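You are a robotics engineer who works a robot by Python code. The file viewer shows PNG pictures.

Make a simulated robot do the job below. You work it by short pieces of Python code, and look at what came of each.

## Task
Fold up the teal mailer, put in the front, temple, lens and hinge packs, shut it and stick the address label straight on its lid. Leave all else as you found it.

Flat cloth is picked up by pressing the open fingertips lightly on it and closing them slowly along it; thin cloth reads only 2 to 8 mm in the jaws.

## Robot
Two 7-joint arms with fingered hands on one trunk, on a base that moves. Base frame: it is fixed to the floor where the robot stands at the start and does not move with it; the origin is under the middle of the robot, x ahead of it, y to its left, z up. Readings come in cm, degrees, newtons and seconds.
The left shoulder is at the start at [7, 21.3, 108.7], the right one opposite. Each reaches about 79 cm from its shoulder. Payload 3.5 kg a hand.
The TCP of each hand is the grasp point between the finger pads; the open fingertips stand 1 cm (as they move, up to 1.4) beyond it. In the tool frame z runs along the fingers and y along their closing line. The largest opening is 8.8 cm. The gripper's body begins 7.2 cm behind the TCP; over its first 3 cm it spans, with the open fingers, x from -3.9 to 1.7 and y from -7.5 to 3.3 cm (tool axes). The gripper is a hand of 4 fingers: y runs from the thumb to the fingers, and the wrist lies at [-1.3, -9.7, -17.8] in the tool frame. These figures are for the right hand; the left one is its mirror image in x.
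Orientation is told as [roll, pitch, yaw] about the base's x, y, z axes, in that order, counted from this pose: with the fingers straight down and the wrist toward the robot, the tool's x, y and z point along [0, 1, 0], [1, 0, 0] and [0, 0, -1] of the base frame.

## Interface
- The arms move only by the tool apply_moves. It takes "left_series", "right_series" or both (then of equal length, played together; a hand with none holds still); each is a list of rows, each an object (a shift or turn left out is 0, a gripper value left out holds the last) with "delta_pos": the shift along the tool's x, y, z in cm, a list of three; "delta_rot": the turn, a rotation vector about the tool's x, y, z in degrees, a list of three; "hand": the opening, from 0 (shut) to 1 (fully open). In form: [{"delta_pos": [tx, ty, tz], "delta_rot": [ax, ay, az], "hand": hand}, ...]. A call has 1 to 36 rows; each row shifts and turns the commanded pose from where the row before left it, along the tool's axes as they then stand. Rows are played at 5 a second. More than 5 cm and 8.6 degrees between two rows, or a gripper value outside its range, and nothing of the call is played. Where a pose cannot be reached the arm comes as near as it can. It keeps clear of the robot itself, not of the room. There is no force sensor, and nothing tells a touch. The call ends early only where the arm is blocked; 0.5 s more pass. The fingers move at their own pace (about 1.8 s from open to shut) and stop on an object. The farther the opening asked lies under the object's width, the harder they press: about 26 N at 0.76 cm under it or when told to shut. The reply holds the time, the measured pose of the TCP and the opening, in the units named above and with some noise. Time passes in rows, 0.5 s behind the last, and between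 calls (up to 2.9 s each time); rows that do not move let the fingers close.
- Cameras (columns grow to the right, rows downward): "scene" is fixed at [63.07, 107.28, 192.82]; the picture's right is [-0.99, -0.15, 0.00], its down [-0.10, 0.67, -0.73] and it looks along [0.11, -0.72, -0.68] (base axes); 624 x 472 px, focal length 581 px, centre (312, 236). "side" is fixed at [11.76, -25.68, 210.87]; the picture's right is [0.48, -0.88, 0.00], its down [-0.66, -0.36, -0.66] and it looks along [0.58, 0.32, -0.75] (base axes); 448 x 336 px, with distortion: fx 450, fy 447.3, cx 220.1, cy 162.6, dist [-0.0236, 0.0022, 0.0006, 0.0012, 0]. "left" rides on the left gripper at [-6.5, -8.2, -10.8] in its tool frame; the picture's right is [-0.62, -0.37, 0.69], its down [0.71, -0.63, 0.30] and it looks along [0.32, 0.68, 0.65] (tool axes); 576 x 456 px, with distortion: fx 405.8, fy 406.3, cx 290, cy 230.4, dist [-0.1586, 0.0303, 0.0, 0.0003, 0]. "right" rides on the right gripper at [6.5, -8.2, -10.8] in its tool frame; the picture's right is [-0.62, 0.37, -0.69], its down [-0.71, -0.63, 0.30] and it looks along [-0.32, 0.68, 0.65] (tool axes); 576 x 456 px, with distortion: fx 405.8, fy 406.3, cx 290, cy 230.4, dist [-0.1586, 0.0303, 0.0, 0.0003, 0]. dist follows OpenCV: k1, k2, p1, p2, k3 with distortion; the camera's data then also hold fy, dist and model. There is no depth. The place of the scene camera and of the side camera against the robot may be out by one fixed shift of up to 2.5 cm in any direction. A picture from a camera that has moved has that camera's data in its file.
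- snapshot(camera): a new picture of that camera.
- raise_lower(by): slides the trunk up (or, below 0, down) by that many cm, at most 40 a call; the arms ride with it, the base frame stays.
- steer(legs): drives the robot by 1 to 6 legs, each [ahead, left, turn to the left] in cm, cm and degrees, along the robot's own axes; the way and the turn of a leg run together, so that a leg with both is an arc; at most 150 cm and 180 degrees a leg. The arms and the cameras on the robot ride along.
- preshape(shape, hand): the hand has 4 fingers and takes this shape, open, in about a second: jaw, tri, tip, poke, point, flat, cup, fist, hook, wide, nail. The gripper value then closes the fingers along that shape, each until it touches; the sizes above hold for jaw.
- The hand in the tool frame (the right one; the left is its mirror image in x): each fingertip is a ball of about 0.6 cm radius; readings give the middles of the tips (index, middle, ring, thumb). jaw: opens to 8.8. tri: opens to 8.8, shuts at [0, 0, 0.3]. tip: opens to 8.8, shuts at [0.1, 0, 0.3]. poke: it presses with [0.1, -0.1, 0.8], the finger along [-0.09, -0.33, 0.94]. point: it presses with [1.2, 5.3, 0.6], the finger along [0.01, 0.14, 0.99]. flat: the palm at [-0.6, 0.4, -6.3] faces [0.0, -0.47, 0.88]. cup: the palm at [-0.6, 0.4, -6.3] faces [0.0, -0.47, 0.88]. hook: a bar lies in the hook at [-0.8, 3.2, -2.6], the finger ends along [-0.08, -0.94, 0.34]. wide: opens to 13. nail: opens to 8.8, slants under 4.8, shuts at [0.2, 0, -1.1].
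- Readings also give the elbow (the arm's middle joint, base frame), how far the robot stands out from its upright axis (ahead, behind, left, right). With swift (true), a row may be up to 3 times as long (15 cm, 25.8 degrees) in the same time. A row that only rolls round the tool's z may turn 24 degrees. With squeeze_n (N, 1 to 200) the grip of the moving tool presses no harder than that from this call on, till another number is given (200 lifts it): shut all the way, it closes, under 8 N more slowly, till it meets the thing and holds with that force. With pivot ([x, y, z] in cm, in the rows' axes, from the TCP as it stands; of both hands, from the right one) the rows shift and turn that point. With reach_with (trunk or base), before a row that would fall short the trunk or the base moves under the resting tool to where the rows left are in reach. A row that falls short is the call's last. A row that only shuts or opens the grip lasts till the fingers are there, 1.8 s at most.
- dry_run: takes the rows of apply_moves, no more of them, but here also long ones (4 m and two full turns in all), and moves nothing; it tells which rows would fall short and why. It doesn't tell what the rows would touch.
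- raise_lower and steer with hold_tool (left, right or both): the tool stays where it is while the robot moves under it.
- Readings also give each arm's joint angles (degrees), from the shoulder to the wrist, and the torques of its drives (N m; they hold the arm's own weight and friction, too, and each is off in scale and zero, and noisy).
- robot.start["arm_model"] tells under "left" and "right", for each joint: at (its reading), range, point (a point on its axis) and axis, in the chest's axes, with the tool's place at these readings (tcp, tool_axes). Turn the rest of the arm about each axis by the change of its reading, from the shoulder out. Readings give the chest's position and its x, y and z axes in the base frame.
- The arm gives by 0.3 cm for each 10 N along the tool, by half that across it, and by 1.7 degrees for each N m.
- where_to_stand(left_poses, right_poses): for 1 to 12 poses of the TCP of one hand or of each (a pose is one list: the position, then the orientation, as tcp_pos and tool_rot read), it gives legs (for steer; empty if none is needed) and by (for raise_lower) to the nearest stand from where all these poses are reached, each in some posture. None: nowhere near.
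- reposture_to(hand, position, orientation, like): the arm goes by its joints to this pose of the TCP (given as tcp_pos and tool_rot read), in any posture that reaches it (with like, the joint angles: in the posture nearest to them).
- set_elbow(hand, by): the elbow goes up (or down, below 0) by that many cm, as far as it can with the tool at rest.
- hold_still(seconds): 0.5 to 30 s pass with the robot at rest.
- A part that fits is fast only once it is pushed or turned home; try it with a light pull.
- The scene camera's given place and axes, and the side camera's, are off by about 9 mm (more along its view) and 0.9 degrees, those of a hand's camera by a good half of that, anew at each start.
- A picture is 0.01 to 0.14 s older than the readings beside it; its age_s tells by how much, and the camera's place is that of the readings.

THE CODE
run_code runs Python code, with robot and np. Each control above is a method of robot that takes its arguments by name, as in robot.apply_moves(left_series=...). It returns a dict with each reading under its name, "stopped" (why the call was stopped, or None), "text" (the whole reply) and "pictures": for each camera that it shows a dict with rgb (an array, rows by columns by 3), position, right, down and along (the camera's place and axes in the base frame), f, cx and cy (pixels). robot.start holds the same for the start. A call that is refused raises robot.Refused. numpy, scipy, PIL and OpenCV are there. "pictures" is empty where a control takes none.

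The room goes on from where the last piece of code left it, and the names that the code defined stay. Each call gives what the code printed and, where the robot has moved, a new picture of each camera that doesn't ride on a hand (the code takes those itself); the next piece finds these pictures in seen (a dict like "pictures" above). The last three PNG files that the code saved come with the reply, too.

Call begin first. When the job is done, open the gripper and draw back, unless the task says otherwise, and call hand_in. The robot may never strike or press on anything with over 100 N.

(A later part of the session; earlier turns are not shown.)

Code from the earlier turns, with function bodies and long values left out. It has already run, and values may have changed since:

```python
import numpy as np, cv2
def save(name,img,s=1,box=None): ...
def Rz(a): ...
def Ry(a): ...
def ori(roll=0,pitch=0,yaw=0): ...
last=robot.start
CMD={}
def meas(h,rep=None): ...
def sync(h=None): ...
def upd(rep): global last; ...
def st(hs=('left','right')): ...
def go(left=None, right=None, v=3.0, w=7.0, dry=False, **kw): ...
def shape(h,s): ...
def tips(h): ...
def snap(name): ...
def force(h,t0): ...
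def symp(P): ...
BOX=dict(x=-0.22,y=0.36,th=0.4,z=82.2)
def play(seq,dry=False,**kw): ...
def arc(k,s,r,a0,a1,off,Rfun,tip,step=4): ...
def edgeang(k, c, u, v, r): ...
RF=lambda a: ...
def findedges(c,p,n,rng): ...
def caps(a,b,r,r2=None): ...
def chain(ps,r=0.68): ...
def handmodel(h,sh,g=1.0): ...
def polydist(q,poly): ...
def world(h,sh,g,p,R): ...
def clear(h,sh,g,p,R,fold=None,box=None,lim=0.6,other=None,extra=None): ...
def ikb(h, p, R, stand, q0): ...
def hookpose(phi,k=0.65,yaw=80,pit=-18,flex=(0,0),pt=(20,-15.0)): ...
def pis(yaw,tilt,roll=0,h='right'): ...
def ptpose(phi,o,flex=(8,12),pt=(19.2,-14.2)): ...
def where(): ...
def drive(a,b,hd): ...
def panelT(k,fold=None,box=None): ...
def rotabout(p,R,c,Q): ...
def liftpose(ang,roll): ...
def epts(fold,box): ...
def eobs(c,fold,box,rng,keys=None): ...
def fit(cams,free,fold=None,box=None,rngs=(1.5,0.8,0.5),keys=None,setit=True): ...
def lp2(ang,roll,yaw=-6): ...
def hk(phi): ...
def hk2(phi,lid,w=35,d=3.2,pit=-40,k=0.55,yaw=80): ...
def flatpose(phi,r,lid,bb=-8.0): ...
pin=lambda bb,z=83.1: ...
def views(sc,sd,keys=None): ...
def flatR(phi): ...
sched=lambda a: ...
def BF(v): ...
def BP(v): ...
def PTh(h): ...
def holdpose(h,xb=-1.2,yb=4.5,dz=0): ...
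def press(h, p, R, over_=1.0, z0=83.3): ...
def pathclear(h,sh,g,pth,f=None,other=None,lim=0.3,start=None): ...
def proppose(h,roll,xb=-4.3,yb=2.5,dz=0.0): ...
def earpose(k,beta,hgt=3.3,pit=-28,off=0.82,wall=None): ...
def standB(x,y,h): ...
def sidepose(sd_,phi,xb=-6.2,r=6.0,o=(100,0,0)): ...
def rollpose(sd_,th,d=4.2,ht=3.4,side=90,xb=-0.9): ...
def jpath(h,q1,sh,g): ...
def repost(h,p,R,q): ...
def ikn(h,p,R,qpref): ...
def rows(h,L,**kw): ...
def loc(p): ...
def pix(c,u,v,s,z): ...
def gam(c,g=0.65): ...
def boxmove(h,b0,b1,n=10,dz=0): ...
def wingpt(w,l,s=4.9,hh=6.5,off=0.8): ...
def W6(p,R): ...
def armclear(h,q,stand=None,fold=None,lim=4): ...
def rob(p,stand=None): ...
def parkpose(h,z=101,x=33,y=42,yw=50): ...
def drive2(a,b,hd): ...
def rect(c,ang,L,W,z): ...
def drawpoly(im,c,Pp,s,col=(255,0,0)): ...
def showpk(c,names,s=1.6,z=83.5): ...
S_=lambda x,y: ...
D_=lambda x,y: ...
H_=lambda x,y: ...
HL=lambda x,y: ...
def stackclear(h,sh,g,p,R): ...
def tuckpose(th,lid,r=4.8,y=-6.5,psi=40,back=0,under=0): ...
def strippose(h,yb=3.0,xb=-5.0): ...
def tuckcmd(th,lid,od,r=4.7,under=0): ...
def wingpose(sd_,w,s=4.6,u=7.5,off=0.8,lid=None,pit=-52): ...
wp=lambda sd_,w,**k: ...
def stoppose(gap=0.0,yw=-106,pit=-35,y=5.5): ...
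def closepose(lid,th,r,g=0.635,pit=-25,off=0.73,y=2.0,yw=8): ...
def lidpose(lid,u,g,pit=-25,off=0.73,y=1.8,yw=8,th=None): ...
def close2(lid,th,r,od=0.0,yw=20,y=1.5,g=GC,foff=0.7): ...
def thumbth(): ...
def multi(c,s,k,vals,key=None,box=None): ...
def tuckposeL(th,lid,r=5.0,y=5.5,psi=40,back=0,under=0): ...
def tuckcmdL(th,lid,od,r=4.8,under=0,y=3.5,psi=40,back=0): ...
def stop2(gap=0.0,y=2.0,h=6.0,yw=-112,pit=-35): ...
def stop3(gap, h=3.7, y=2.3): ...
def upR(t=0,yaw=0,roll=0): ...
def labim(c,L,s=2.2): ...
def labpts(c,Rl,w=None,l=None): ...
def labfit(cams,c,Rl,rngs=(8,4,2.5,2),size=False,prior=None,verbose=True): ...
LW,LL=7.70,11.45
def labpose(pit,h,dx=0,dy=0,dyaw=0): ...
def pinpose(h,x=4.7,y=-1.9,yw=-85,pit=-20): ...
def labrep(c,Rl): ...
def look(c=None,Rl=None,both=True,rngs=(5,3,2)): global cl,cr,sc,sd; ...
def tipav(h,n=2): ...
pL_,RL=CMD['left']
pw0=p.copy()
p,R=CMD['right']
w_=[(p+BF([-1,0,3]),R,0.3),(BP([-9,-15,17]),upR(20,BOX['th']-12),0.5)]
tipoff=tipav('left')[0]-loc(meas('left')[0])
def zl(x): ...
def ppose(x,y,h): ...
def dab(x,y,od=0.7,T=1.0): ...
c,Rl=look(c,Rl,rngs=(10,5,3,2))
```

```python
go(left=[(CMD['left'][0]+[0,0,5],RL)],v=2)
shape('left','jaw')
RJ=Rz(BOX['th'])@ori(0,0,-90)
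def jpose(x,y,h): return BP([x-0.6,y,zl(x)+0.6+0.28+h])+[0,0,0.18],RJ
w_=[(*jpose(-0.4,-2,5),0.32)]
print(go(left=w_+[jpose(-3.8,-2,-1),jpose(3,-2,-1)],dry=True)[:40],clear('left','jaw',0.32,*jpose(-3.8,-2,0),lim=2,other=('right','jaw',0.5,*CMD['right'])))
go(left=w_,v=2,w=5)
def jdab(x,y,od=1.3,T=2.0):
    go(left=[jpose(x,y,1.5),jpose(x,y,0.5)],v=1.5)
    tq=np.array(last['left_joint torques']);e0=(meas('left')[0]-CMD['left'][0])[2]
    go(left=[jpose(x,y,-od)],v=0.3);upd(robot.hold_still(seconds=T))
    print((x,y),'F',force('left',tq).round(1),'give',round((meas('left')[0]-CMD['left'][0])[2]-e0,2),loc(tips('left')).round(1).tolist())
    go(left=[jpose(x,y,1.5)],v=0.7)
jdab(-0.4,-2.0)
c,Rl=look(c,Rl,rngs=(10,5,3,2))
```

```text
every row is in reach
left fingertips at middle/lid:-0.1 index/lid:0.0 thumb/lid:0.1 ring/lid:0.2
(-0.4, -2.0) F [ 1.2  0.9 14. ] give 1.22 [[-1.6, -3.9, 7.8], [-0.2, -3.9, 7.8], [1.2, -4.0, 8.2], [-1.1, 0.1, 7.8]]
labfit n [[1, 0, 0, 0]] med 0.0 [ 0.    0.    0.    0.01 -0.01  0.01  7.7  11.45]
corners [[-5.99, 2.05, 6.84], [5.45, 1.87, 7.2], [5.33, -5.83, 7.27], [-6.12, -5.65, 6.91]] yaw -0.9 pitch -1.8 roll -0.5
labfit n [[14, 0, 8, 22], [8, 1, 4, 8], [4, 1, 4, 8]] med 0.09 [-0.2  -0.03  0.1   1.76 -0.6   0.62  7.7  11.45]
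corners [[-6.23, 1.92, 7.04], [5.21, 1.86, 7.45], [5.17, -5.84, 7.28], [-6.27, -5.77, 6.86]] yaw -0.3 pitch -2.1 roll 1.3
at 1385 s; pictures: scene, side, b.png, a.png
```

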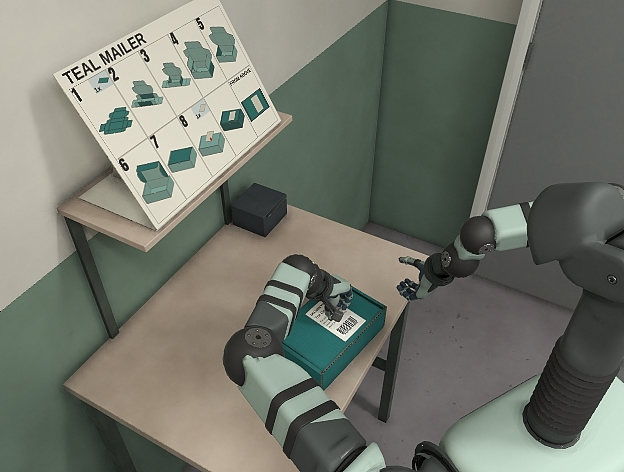

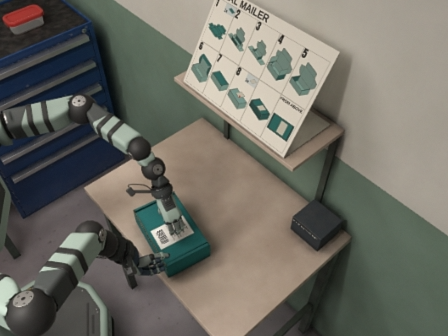

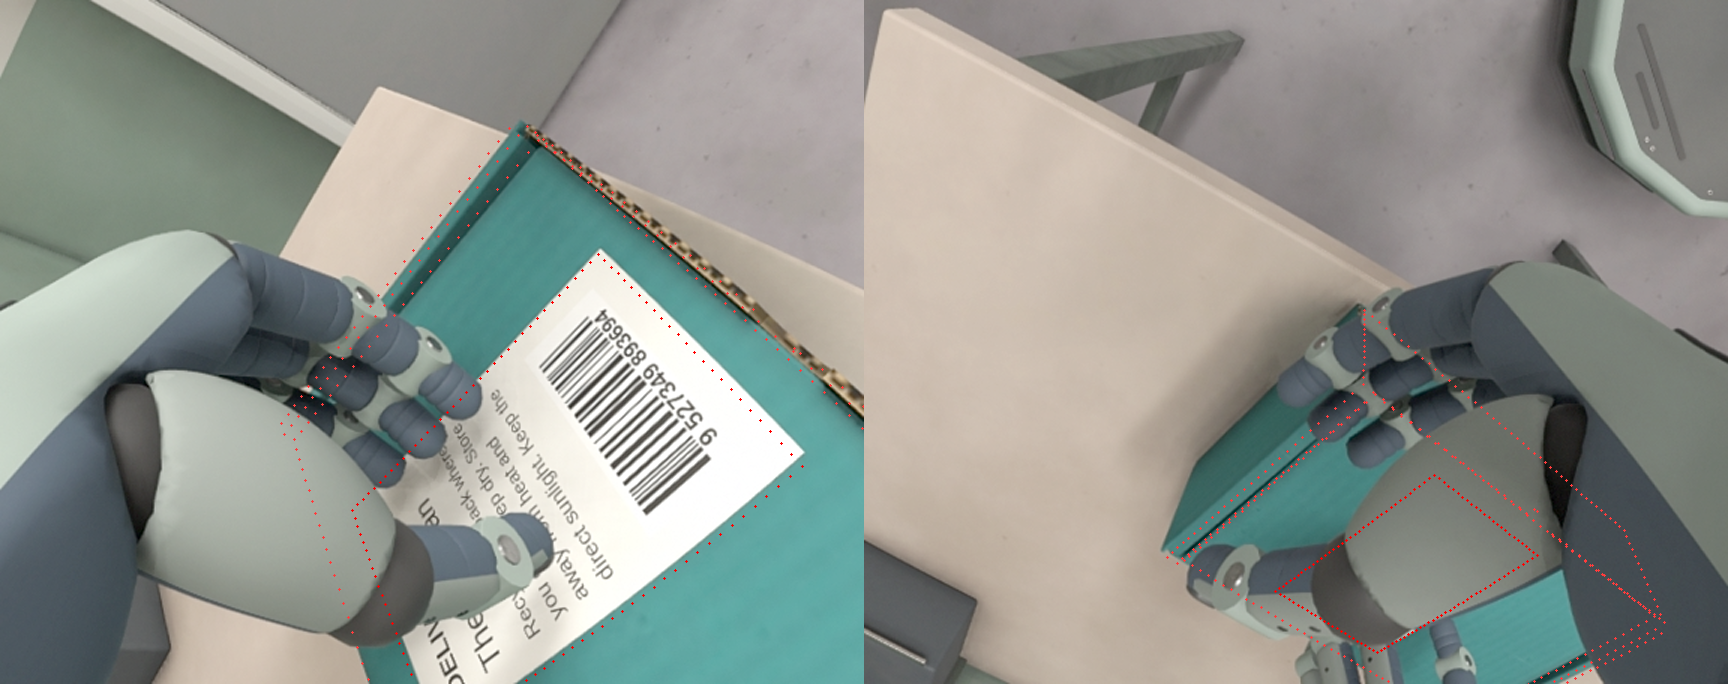

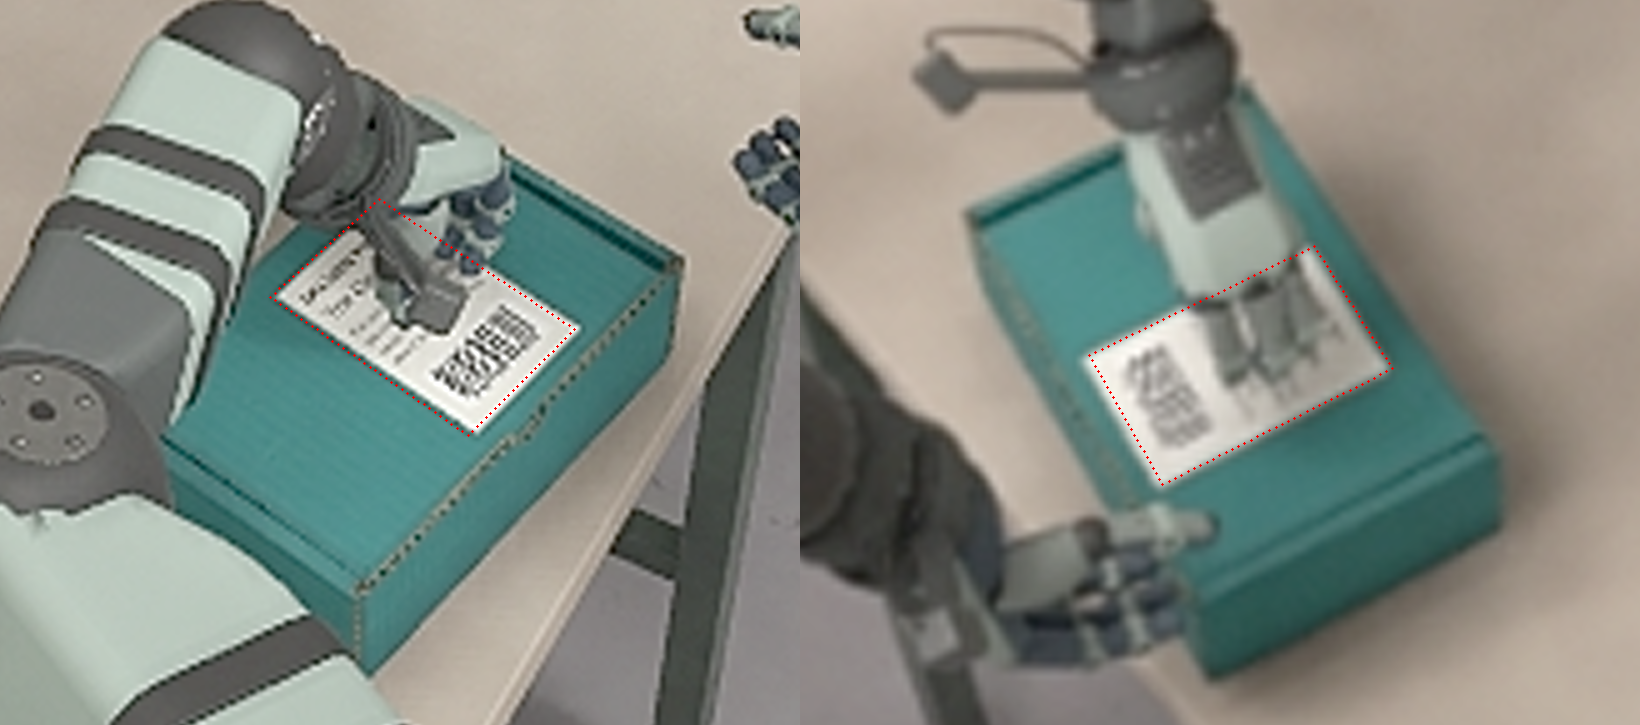

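```python
jdab(-3.6,-2.0);jdab(2.8,-2.0)
view=(*jpose(-0.4,1.3,2.5),0.5)
go(left=[view],v=1.5);upd(robot.hold_still(seconds=1));c_before=snap('left');s_before=snap('scene');d_before=snap('side')
go(left=[jpose(-0.4,1.3,0.4),jpose(-0.4,1.3,-0.35)],v=0.4);upd(robot.hold_still(seconds=0.5));ta=loc(tips('left'))
p,R=CMD['left'];play({'left':[(p,R,g) for g in (0.45,0.41,0.37,0.33,0.33,0.33)]},squeeze_n=30);upd(robot.hold_still(seconds=0.5));tb=loc(tips('left'))
print(ta.round(2),tb.round(2),last['left_grip_width'])
go(left=[jpose(-0.4,1.3,1.2)],v=0.5);go(left=[view],v=1);upd(robot.hold_still(seconds=1));c_after=snap('left');s_after=snap('scene');d_after=snap('side')
for cams in ([c_before,s_before,d_before],[c_after,s_after,d_after]):
    labrep(*labfit(cams,c,Rl,rngs=(8,4,2),verbose=False));fit(cams[1:],['x','y','th'],keys=['sR','sL','lid','base','B','pL','pR','F'],rngs=(0.5,0.4,0.3),setit=False)
A,B_=[gam(x)['rgb'] for x in (c_before,c_after)]
save('b.png',np.hstack([A,B_,np.dstack([A[...,0],B_[...,0],B_[...,0]])]),1.1)
```

```text
(-3.6, -2.0) F [ 0.7 -0.7 10.8] give 0.99 [[-4.7, -3.3, 7.7], [-3.2, -3.5, 7.8], [-1.9, -3.9, 8.0], [-4.2, -0.6, 7.8]]
(2.8, -2.0) F [ 1.3 -1.7 11.4] give 0.97 [[1.8, -3.8, 8.0], [3.3, -3.7, 7.9], [4.6, -3.8, 8.3], [2.4, 0.4, 7.9]]
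[[-1.57 -1.11  7.89]
 [-0.1  -0.9   7.83]
 [ 1.24 -1.08  8.22]
 [-1.06  4.67  7.93]] [[-1.58 -0.3   7.91]
 [-0.21 -0.32  7.89]
 [ 1.24 -0.35  8.24]
 [-0.96  3.78  8.  ]] 2.9
corners [[-6.41, 1.97, 7.14], [5.03, 1.9, 7.47], [4.99, -5.79, 7.26], [-6.46, -5.72, 6.93]] yaw -0.4 pitch -1.7 roll 1.6
fit {'x': '-4.23~0.0', 'y': '0.84~0.0', 'th': '-9.99~0.2'} [162, 175] 0.25
corners [[-6.28, 1.95, 7.05], [5.16, 1.89, 7.42], [5.13, -5.81, 7.26], [-6.32, -5.75, 6.89]] yaw -0.3 pitch -1.8 roll 1.2
fit {'x': '-4.23~0.0', 'y': '0.84~0.0', 'th': '-9.99~0.2'} [161, 175] 0.25
at 1407 s; pictures: scene, side, b.png
```

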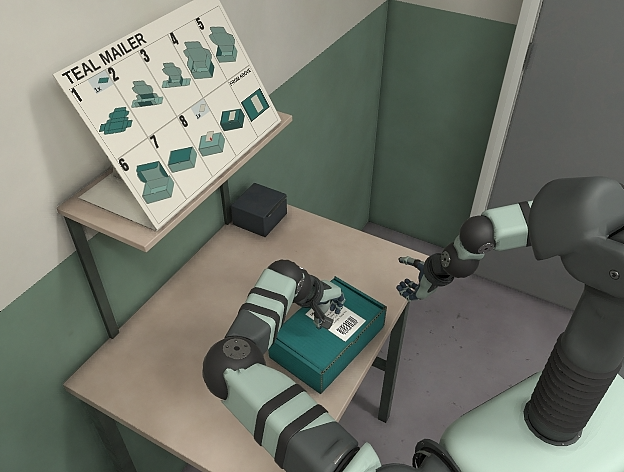

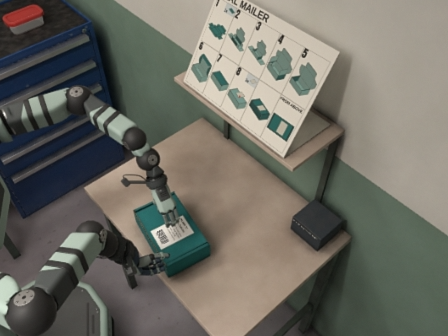

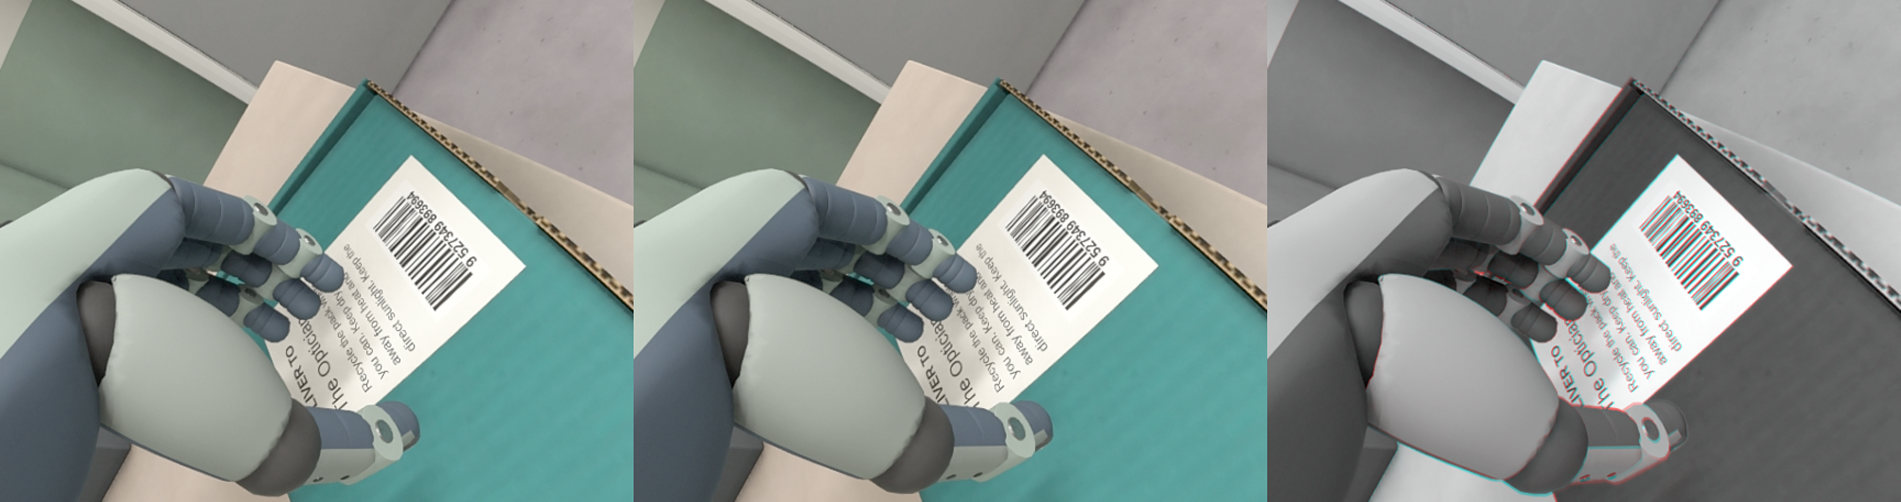

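```python
p,R=CMD['left'];pr,Rr=CMD['right']
l=[(p+[0,0,6],R,0.8),(BP([-4,20,22]),Rz(BOX['th'])@ori(0,-10,-85),1.0)]
r=[(pr+[0,0,3],Rr,0.8),(BP([-10,-19,24]),upR(20,BOX['th']-15),1.0)]
print(go(left=l,right=r,dry=True)[:50],pathclear('left','jaw',1,l),pathclear('right','jaw',1,r))
go(left=l,right=r,v=2.5,w=5)
upd(robot.hold_still(seconds=1));clF=snap('left')
upd(robot.steer(legs=[[-18,0,0]]));upd(robot.hold_still(seconds=20));sync();st()
sc=snap('scene');sd=snap('side')
f_,b_=fit([sc,sd],['x','y','th','B','lid','F'],keys=['sR','sL','lid','base','B','pL','pR','F'],rngs=(0.5,0.4,0.3),setit=False)
labrep(*labfit([sc,sd],c,Rl,rngs=(6,3,2)))
s0=robot.start['pictures']
save('a.png',np.vstack([np.hstack([s0['scene']['rgb'],sc['rgb']]),np.hstack([cv2.resize(s0['side']['rgb'],(624,468)),cv2.resize(sd['rgb'],(624,468))])]),1.3)
save('b.png',np.hstack([labim(sc,None,5)[5*255:5*400,5*250:5*410],labim(sd,None,7)[7*180:7*180+725,7*110:7*230]]))
save('c.png',gam(clF)['rgb'],1.6)
```

```text
every row is in reach
left fingertips at the last  [] []
l: p=[-20.38  30.5  104.53] rpy=[  0.1 -10.1 -95.3] w=8.79 jaw err=[0. 0. 0.] rerr=[0. 0. 0.] q= [104  66  86 115  48 -18 -95] elb [-27.  69. 123.]
r: p=[-33.12  -7.16 106.22] rpy=[ -0.3  70.1 154.8] w=8.52 jaw err=[0. 0. 0.] rerr=[0. 0. 0.] q= [122  48  67 117  66  10 152] elb [-68.  -9. 130.]
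fit {'x': '-4.28~0.0', 'y': '0.80~0.0', 'th': '-9.96~0.2', 'B': '92.16~0.3', 'lid': '85.61~15.1', 'F': '87.27~1.6'} [195, 213] 0.28
labfit n [[8, 8, 8, 8], [8, 8, 8, 8]] med 0.07 [-0.3  -0.04  0.22  0.86 -0.57  0.7   7.7  11.45]
corners [[-6.33, 1.89, 7.08], [5.12, 1.84, 7.52], [5.09, -5.86, 7.47], [-6.35, -5.81, 7.03]] yaw -0.2 pitch -2.2 roll 0.4
at 1433 s; pictures: scene, side, a.png, b.png, c.png
```

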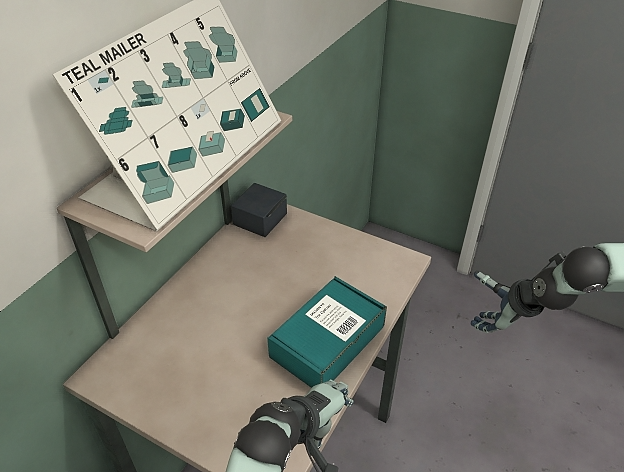

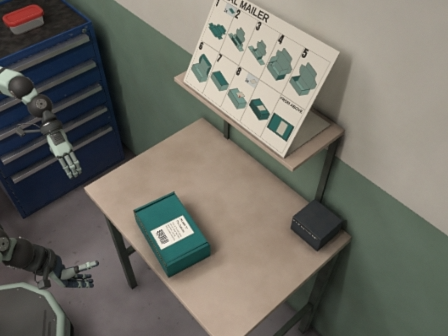

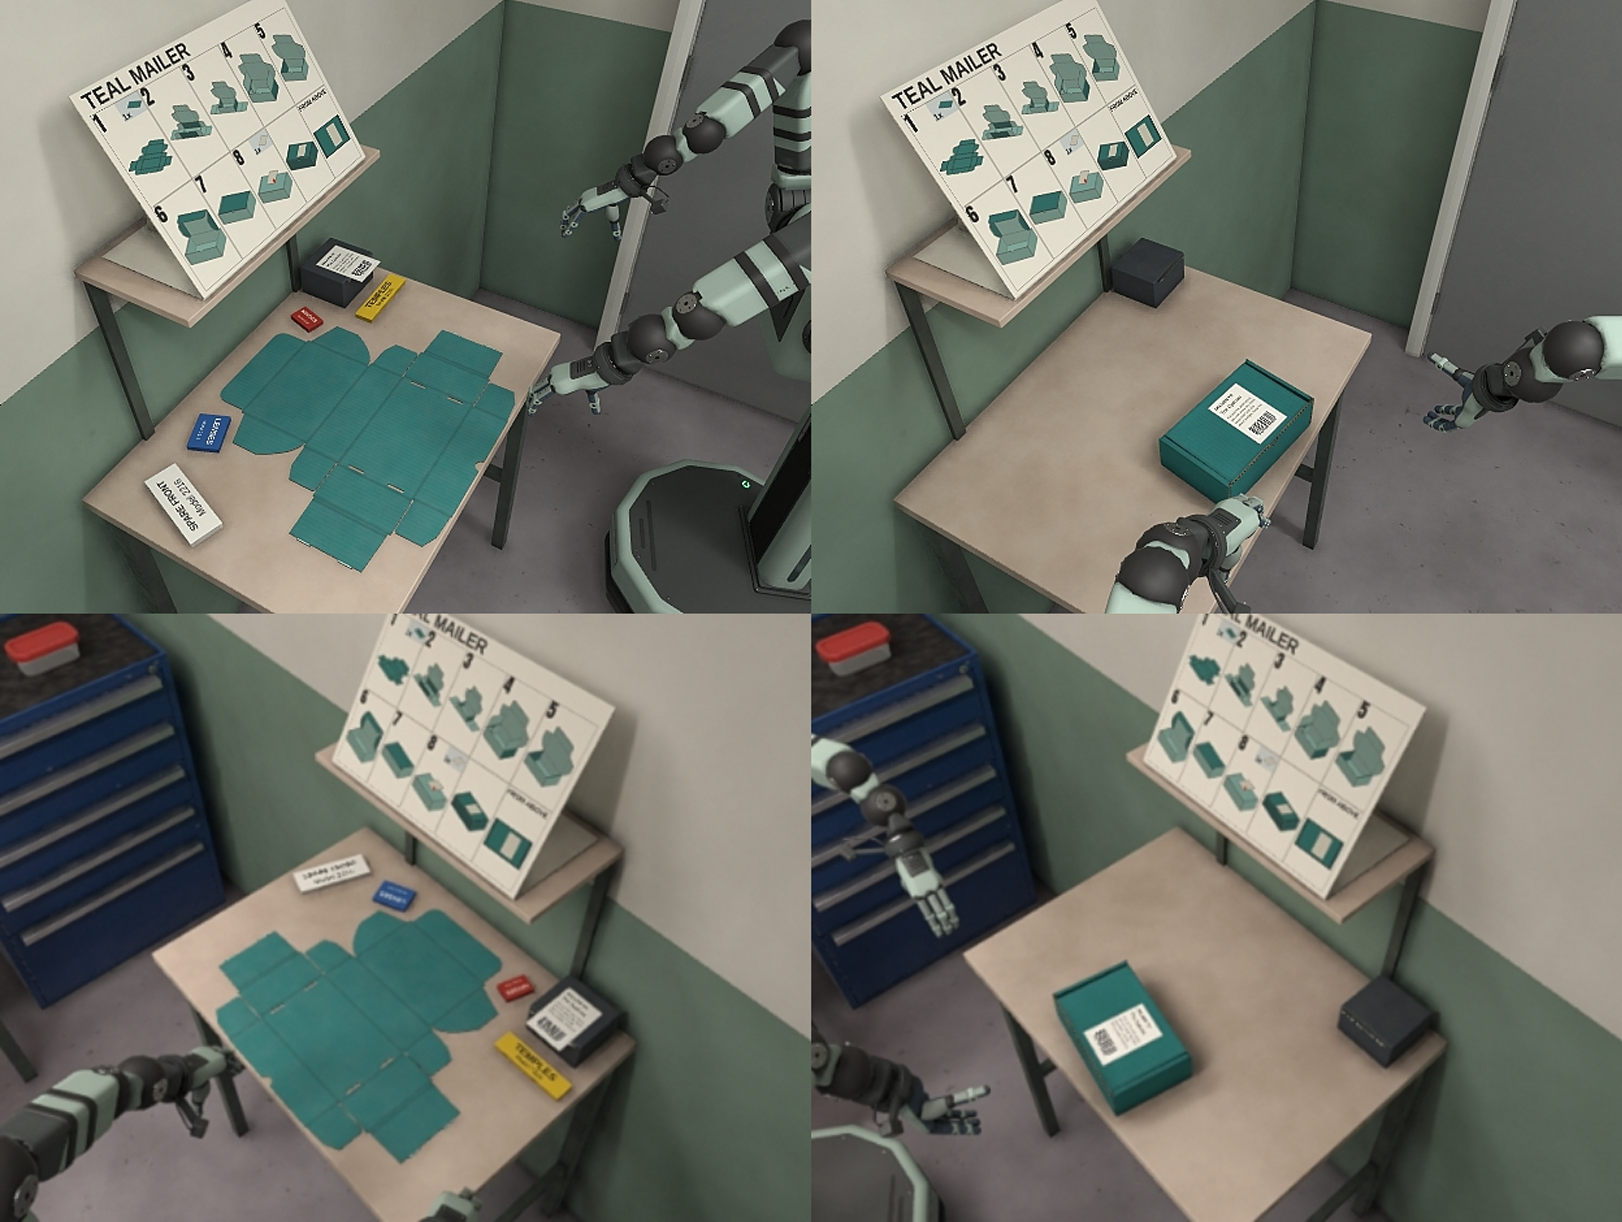

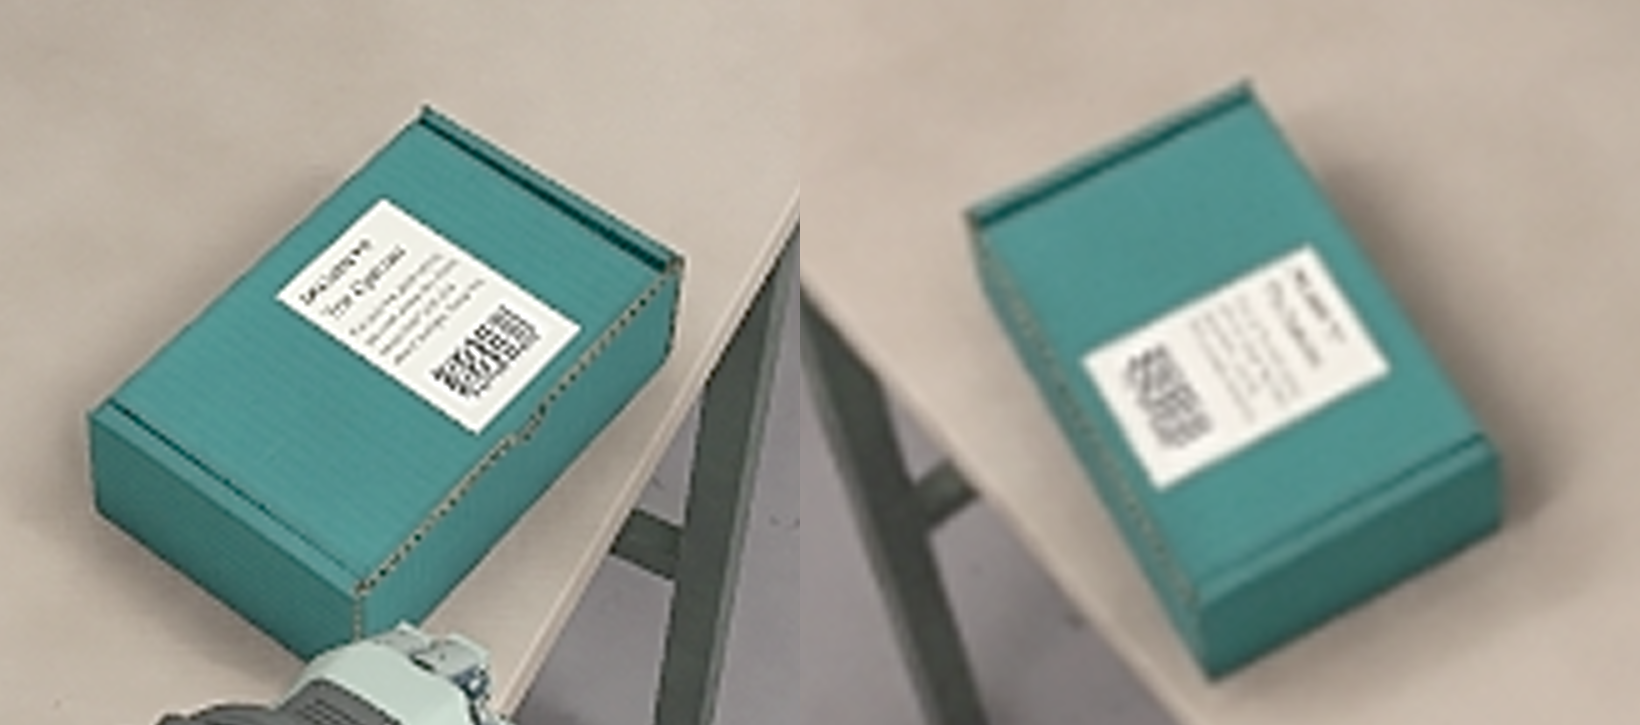

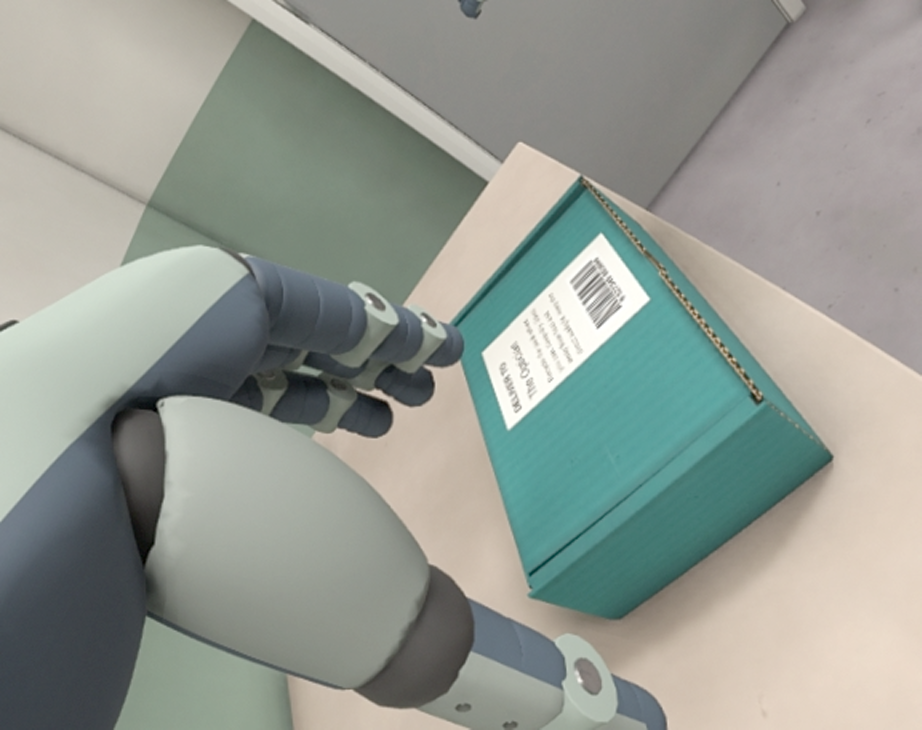

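Request:
hand_in()

```text
Handed in.
```

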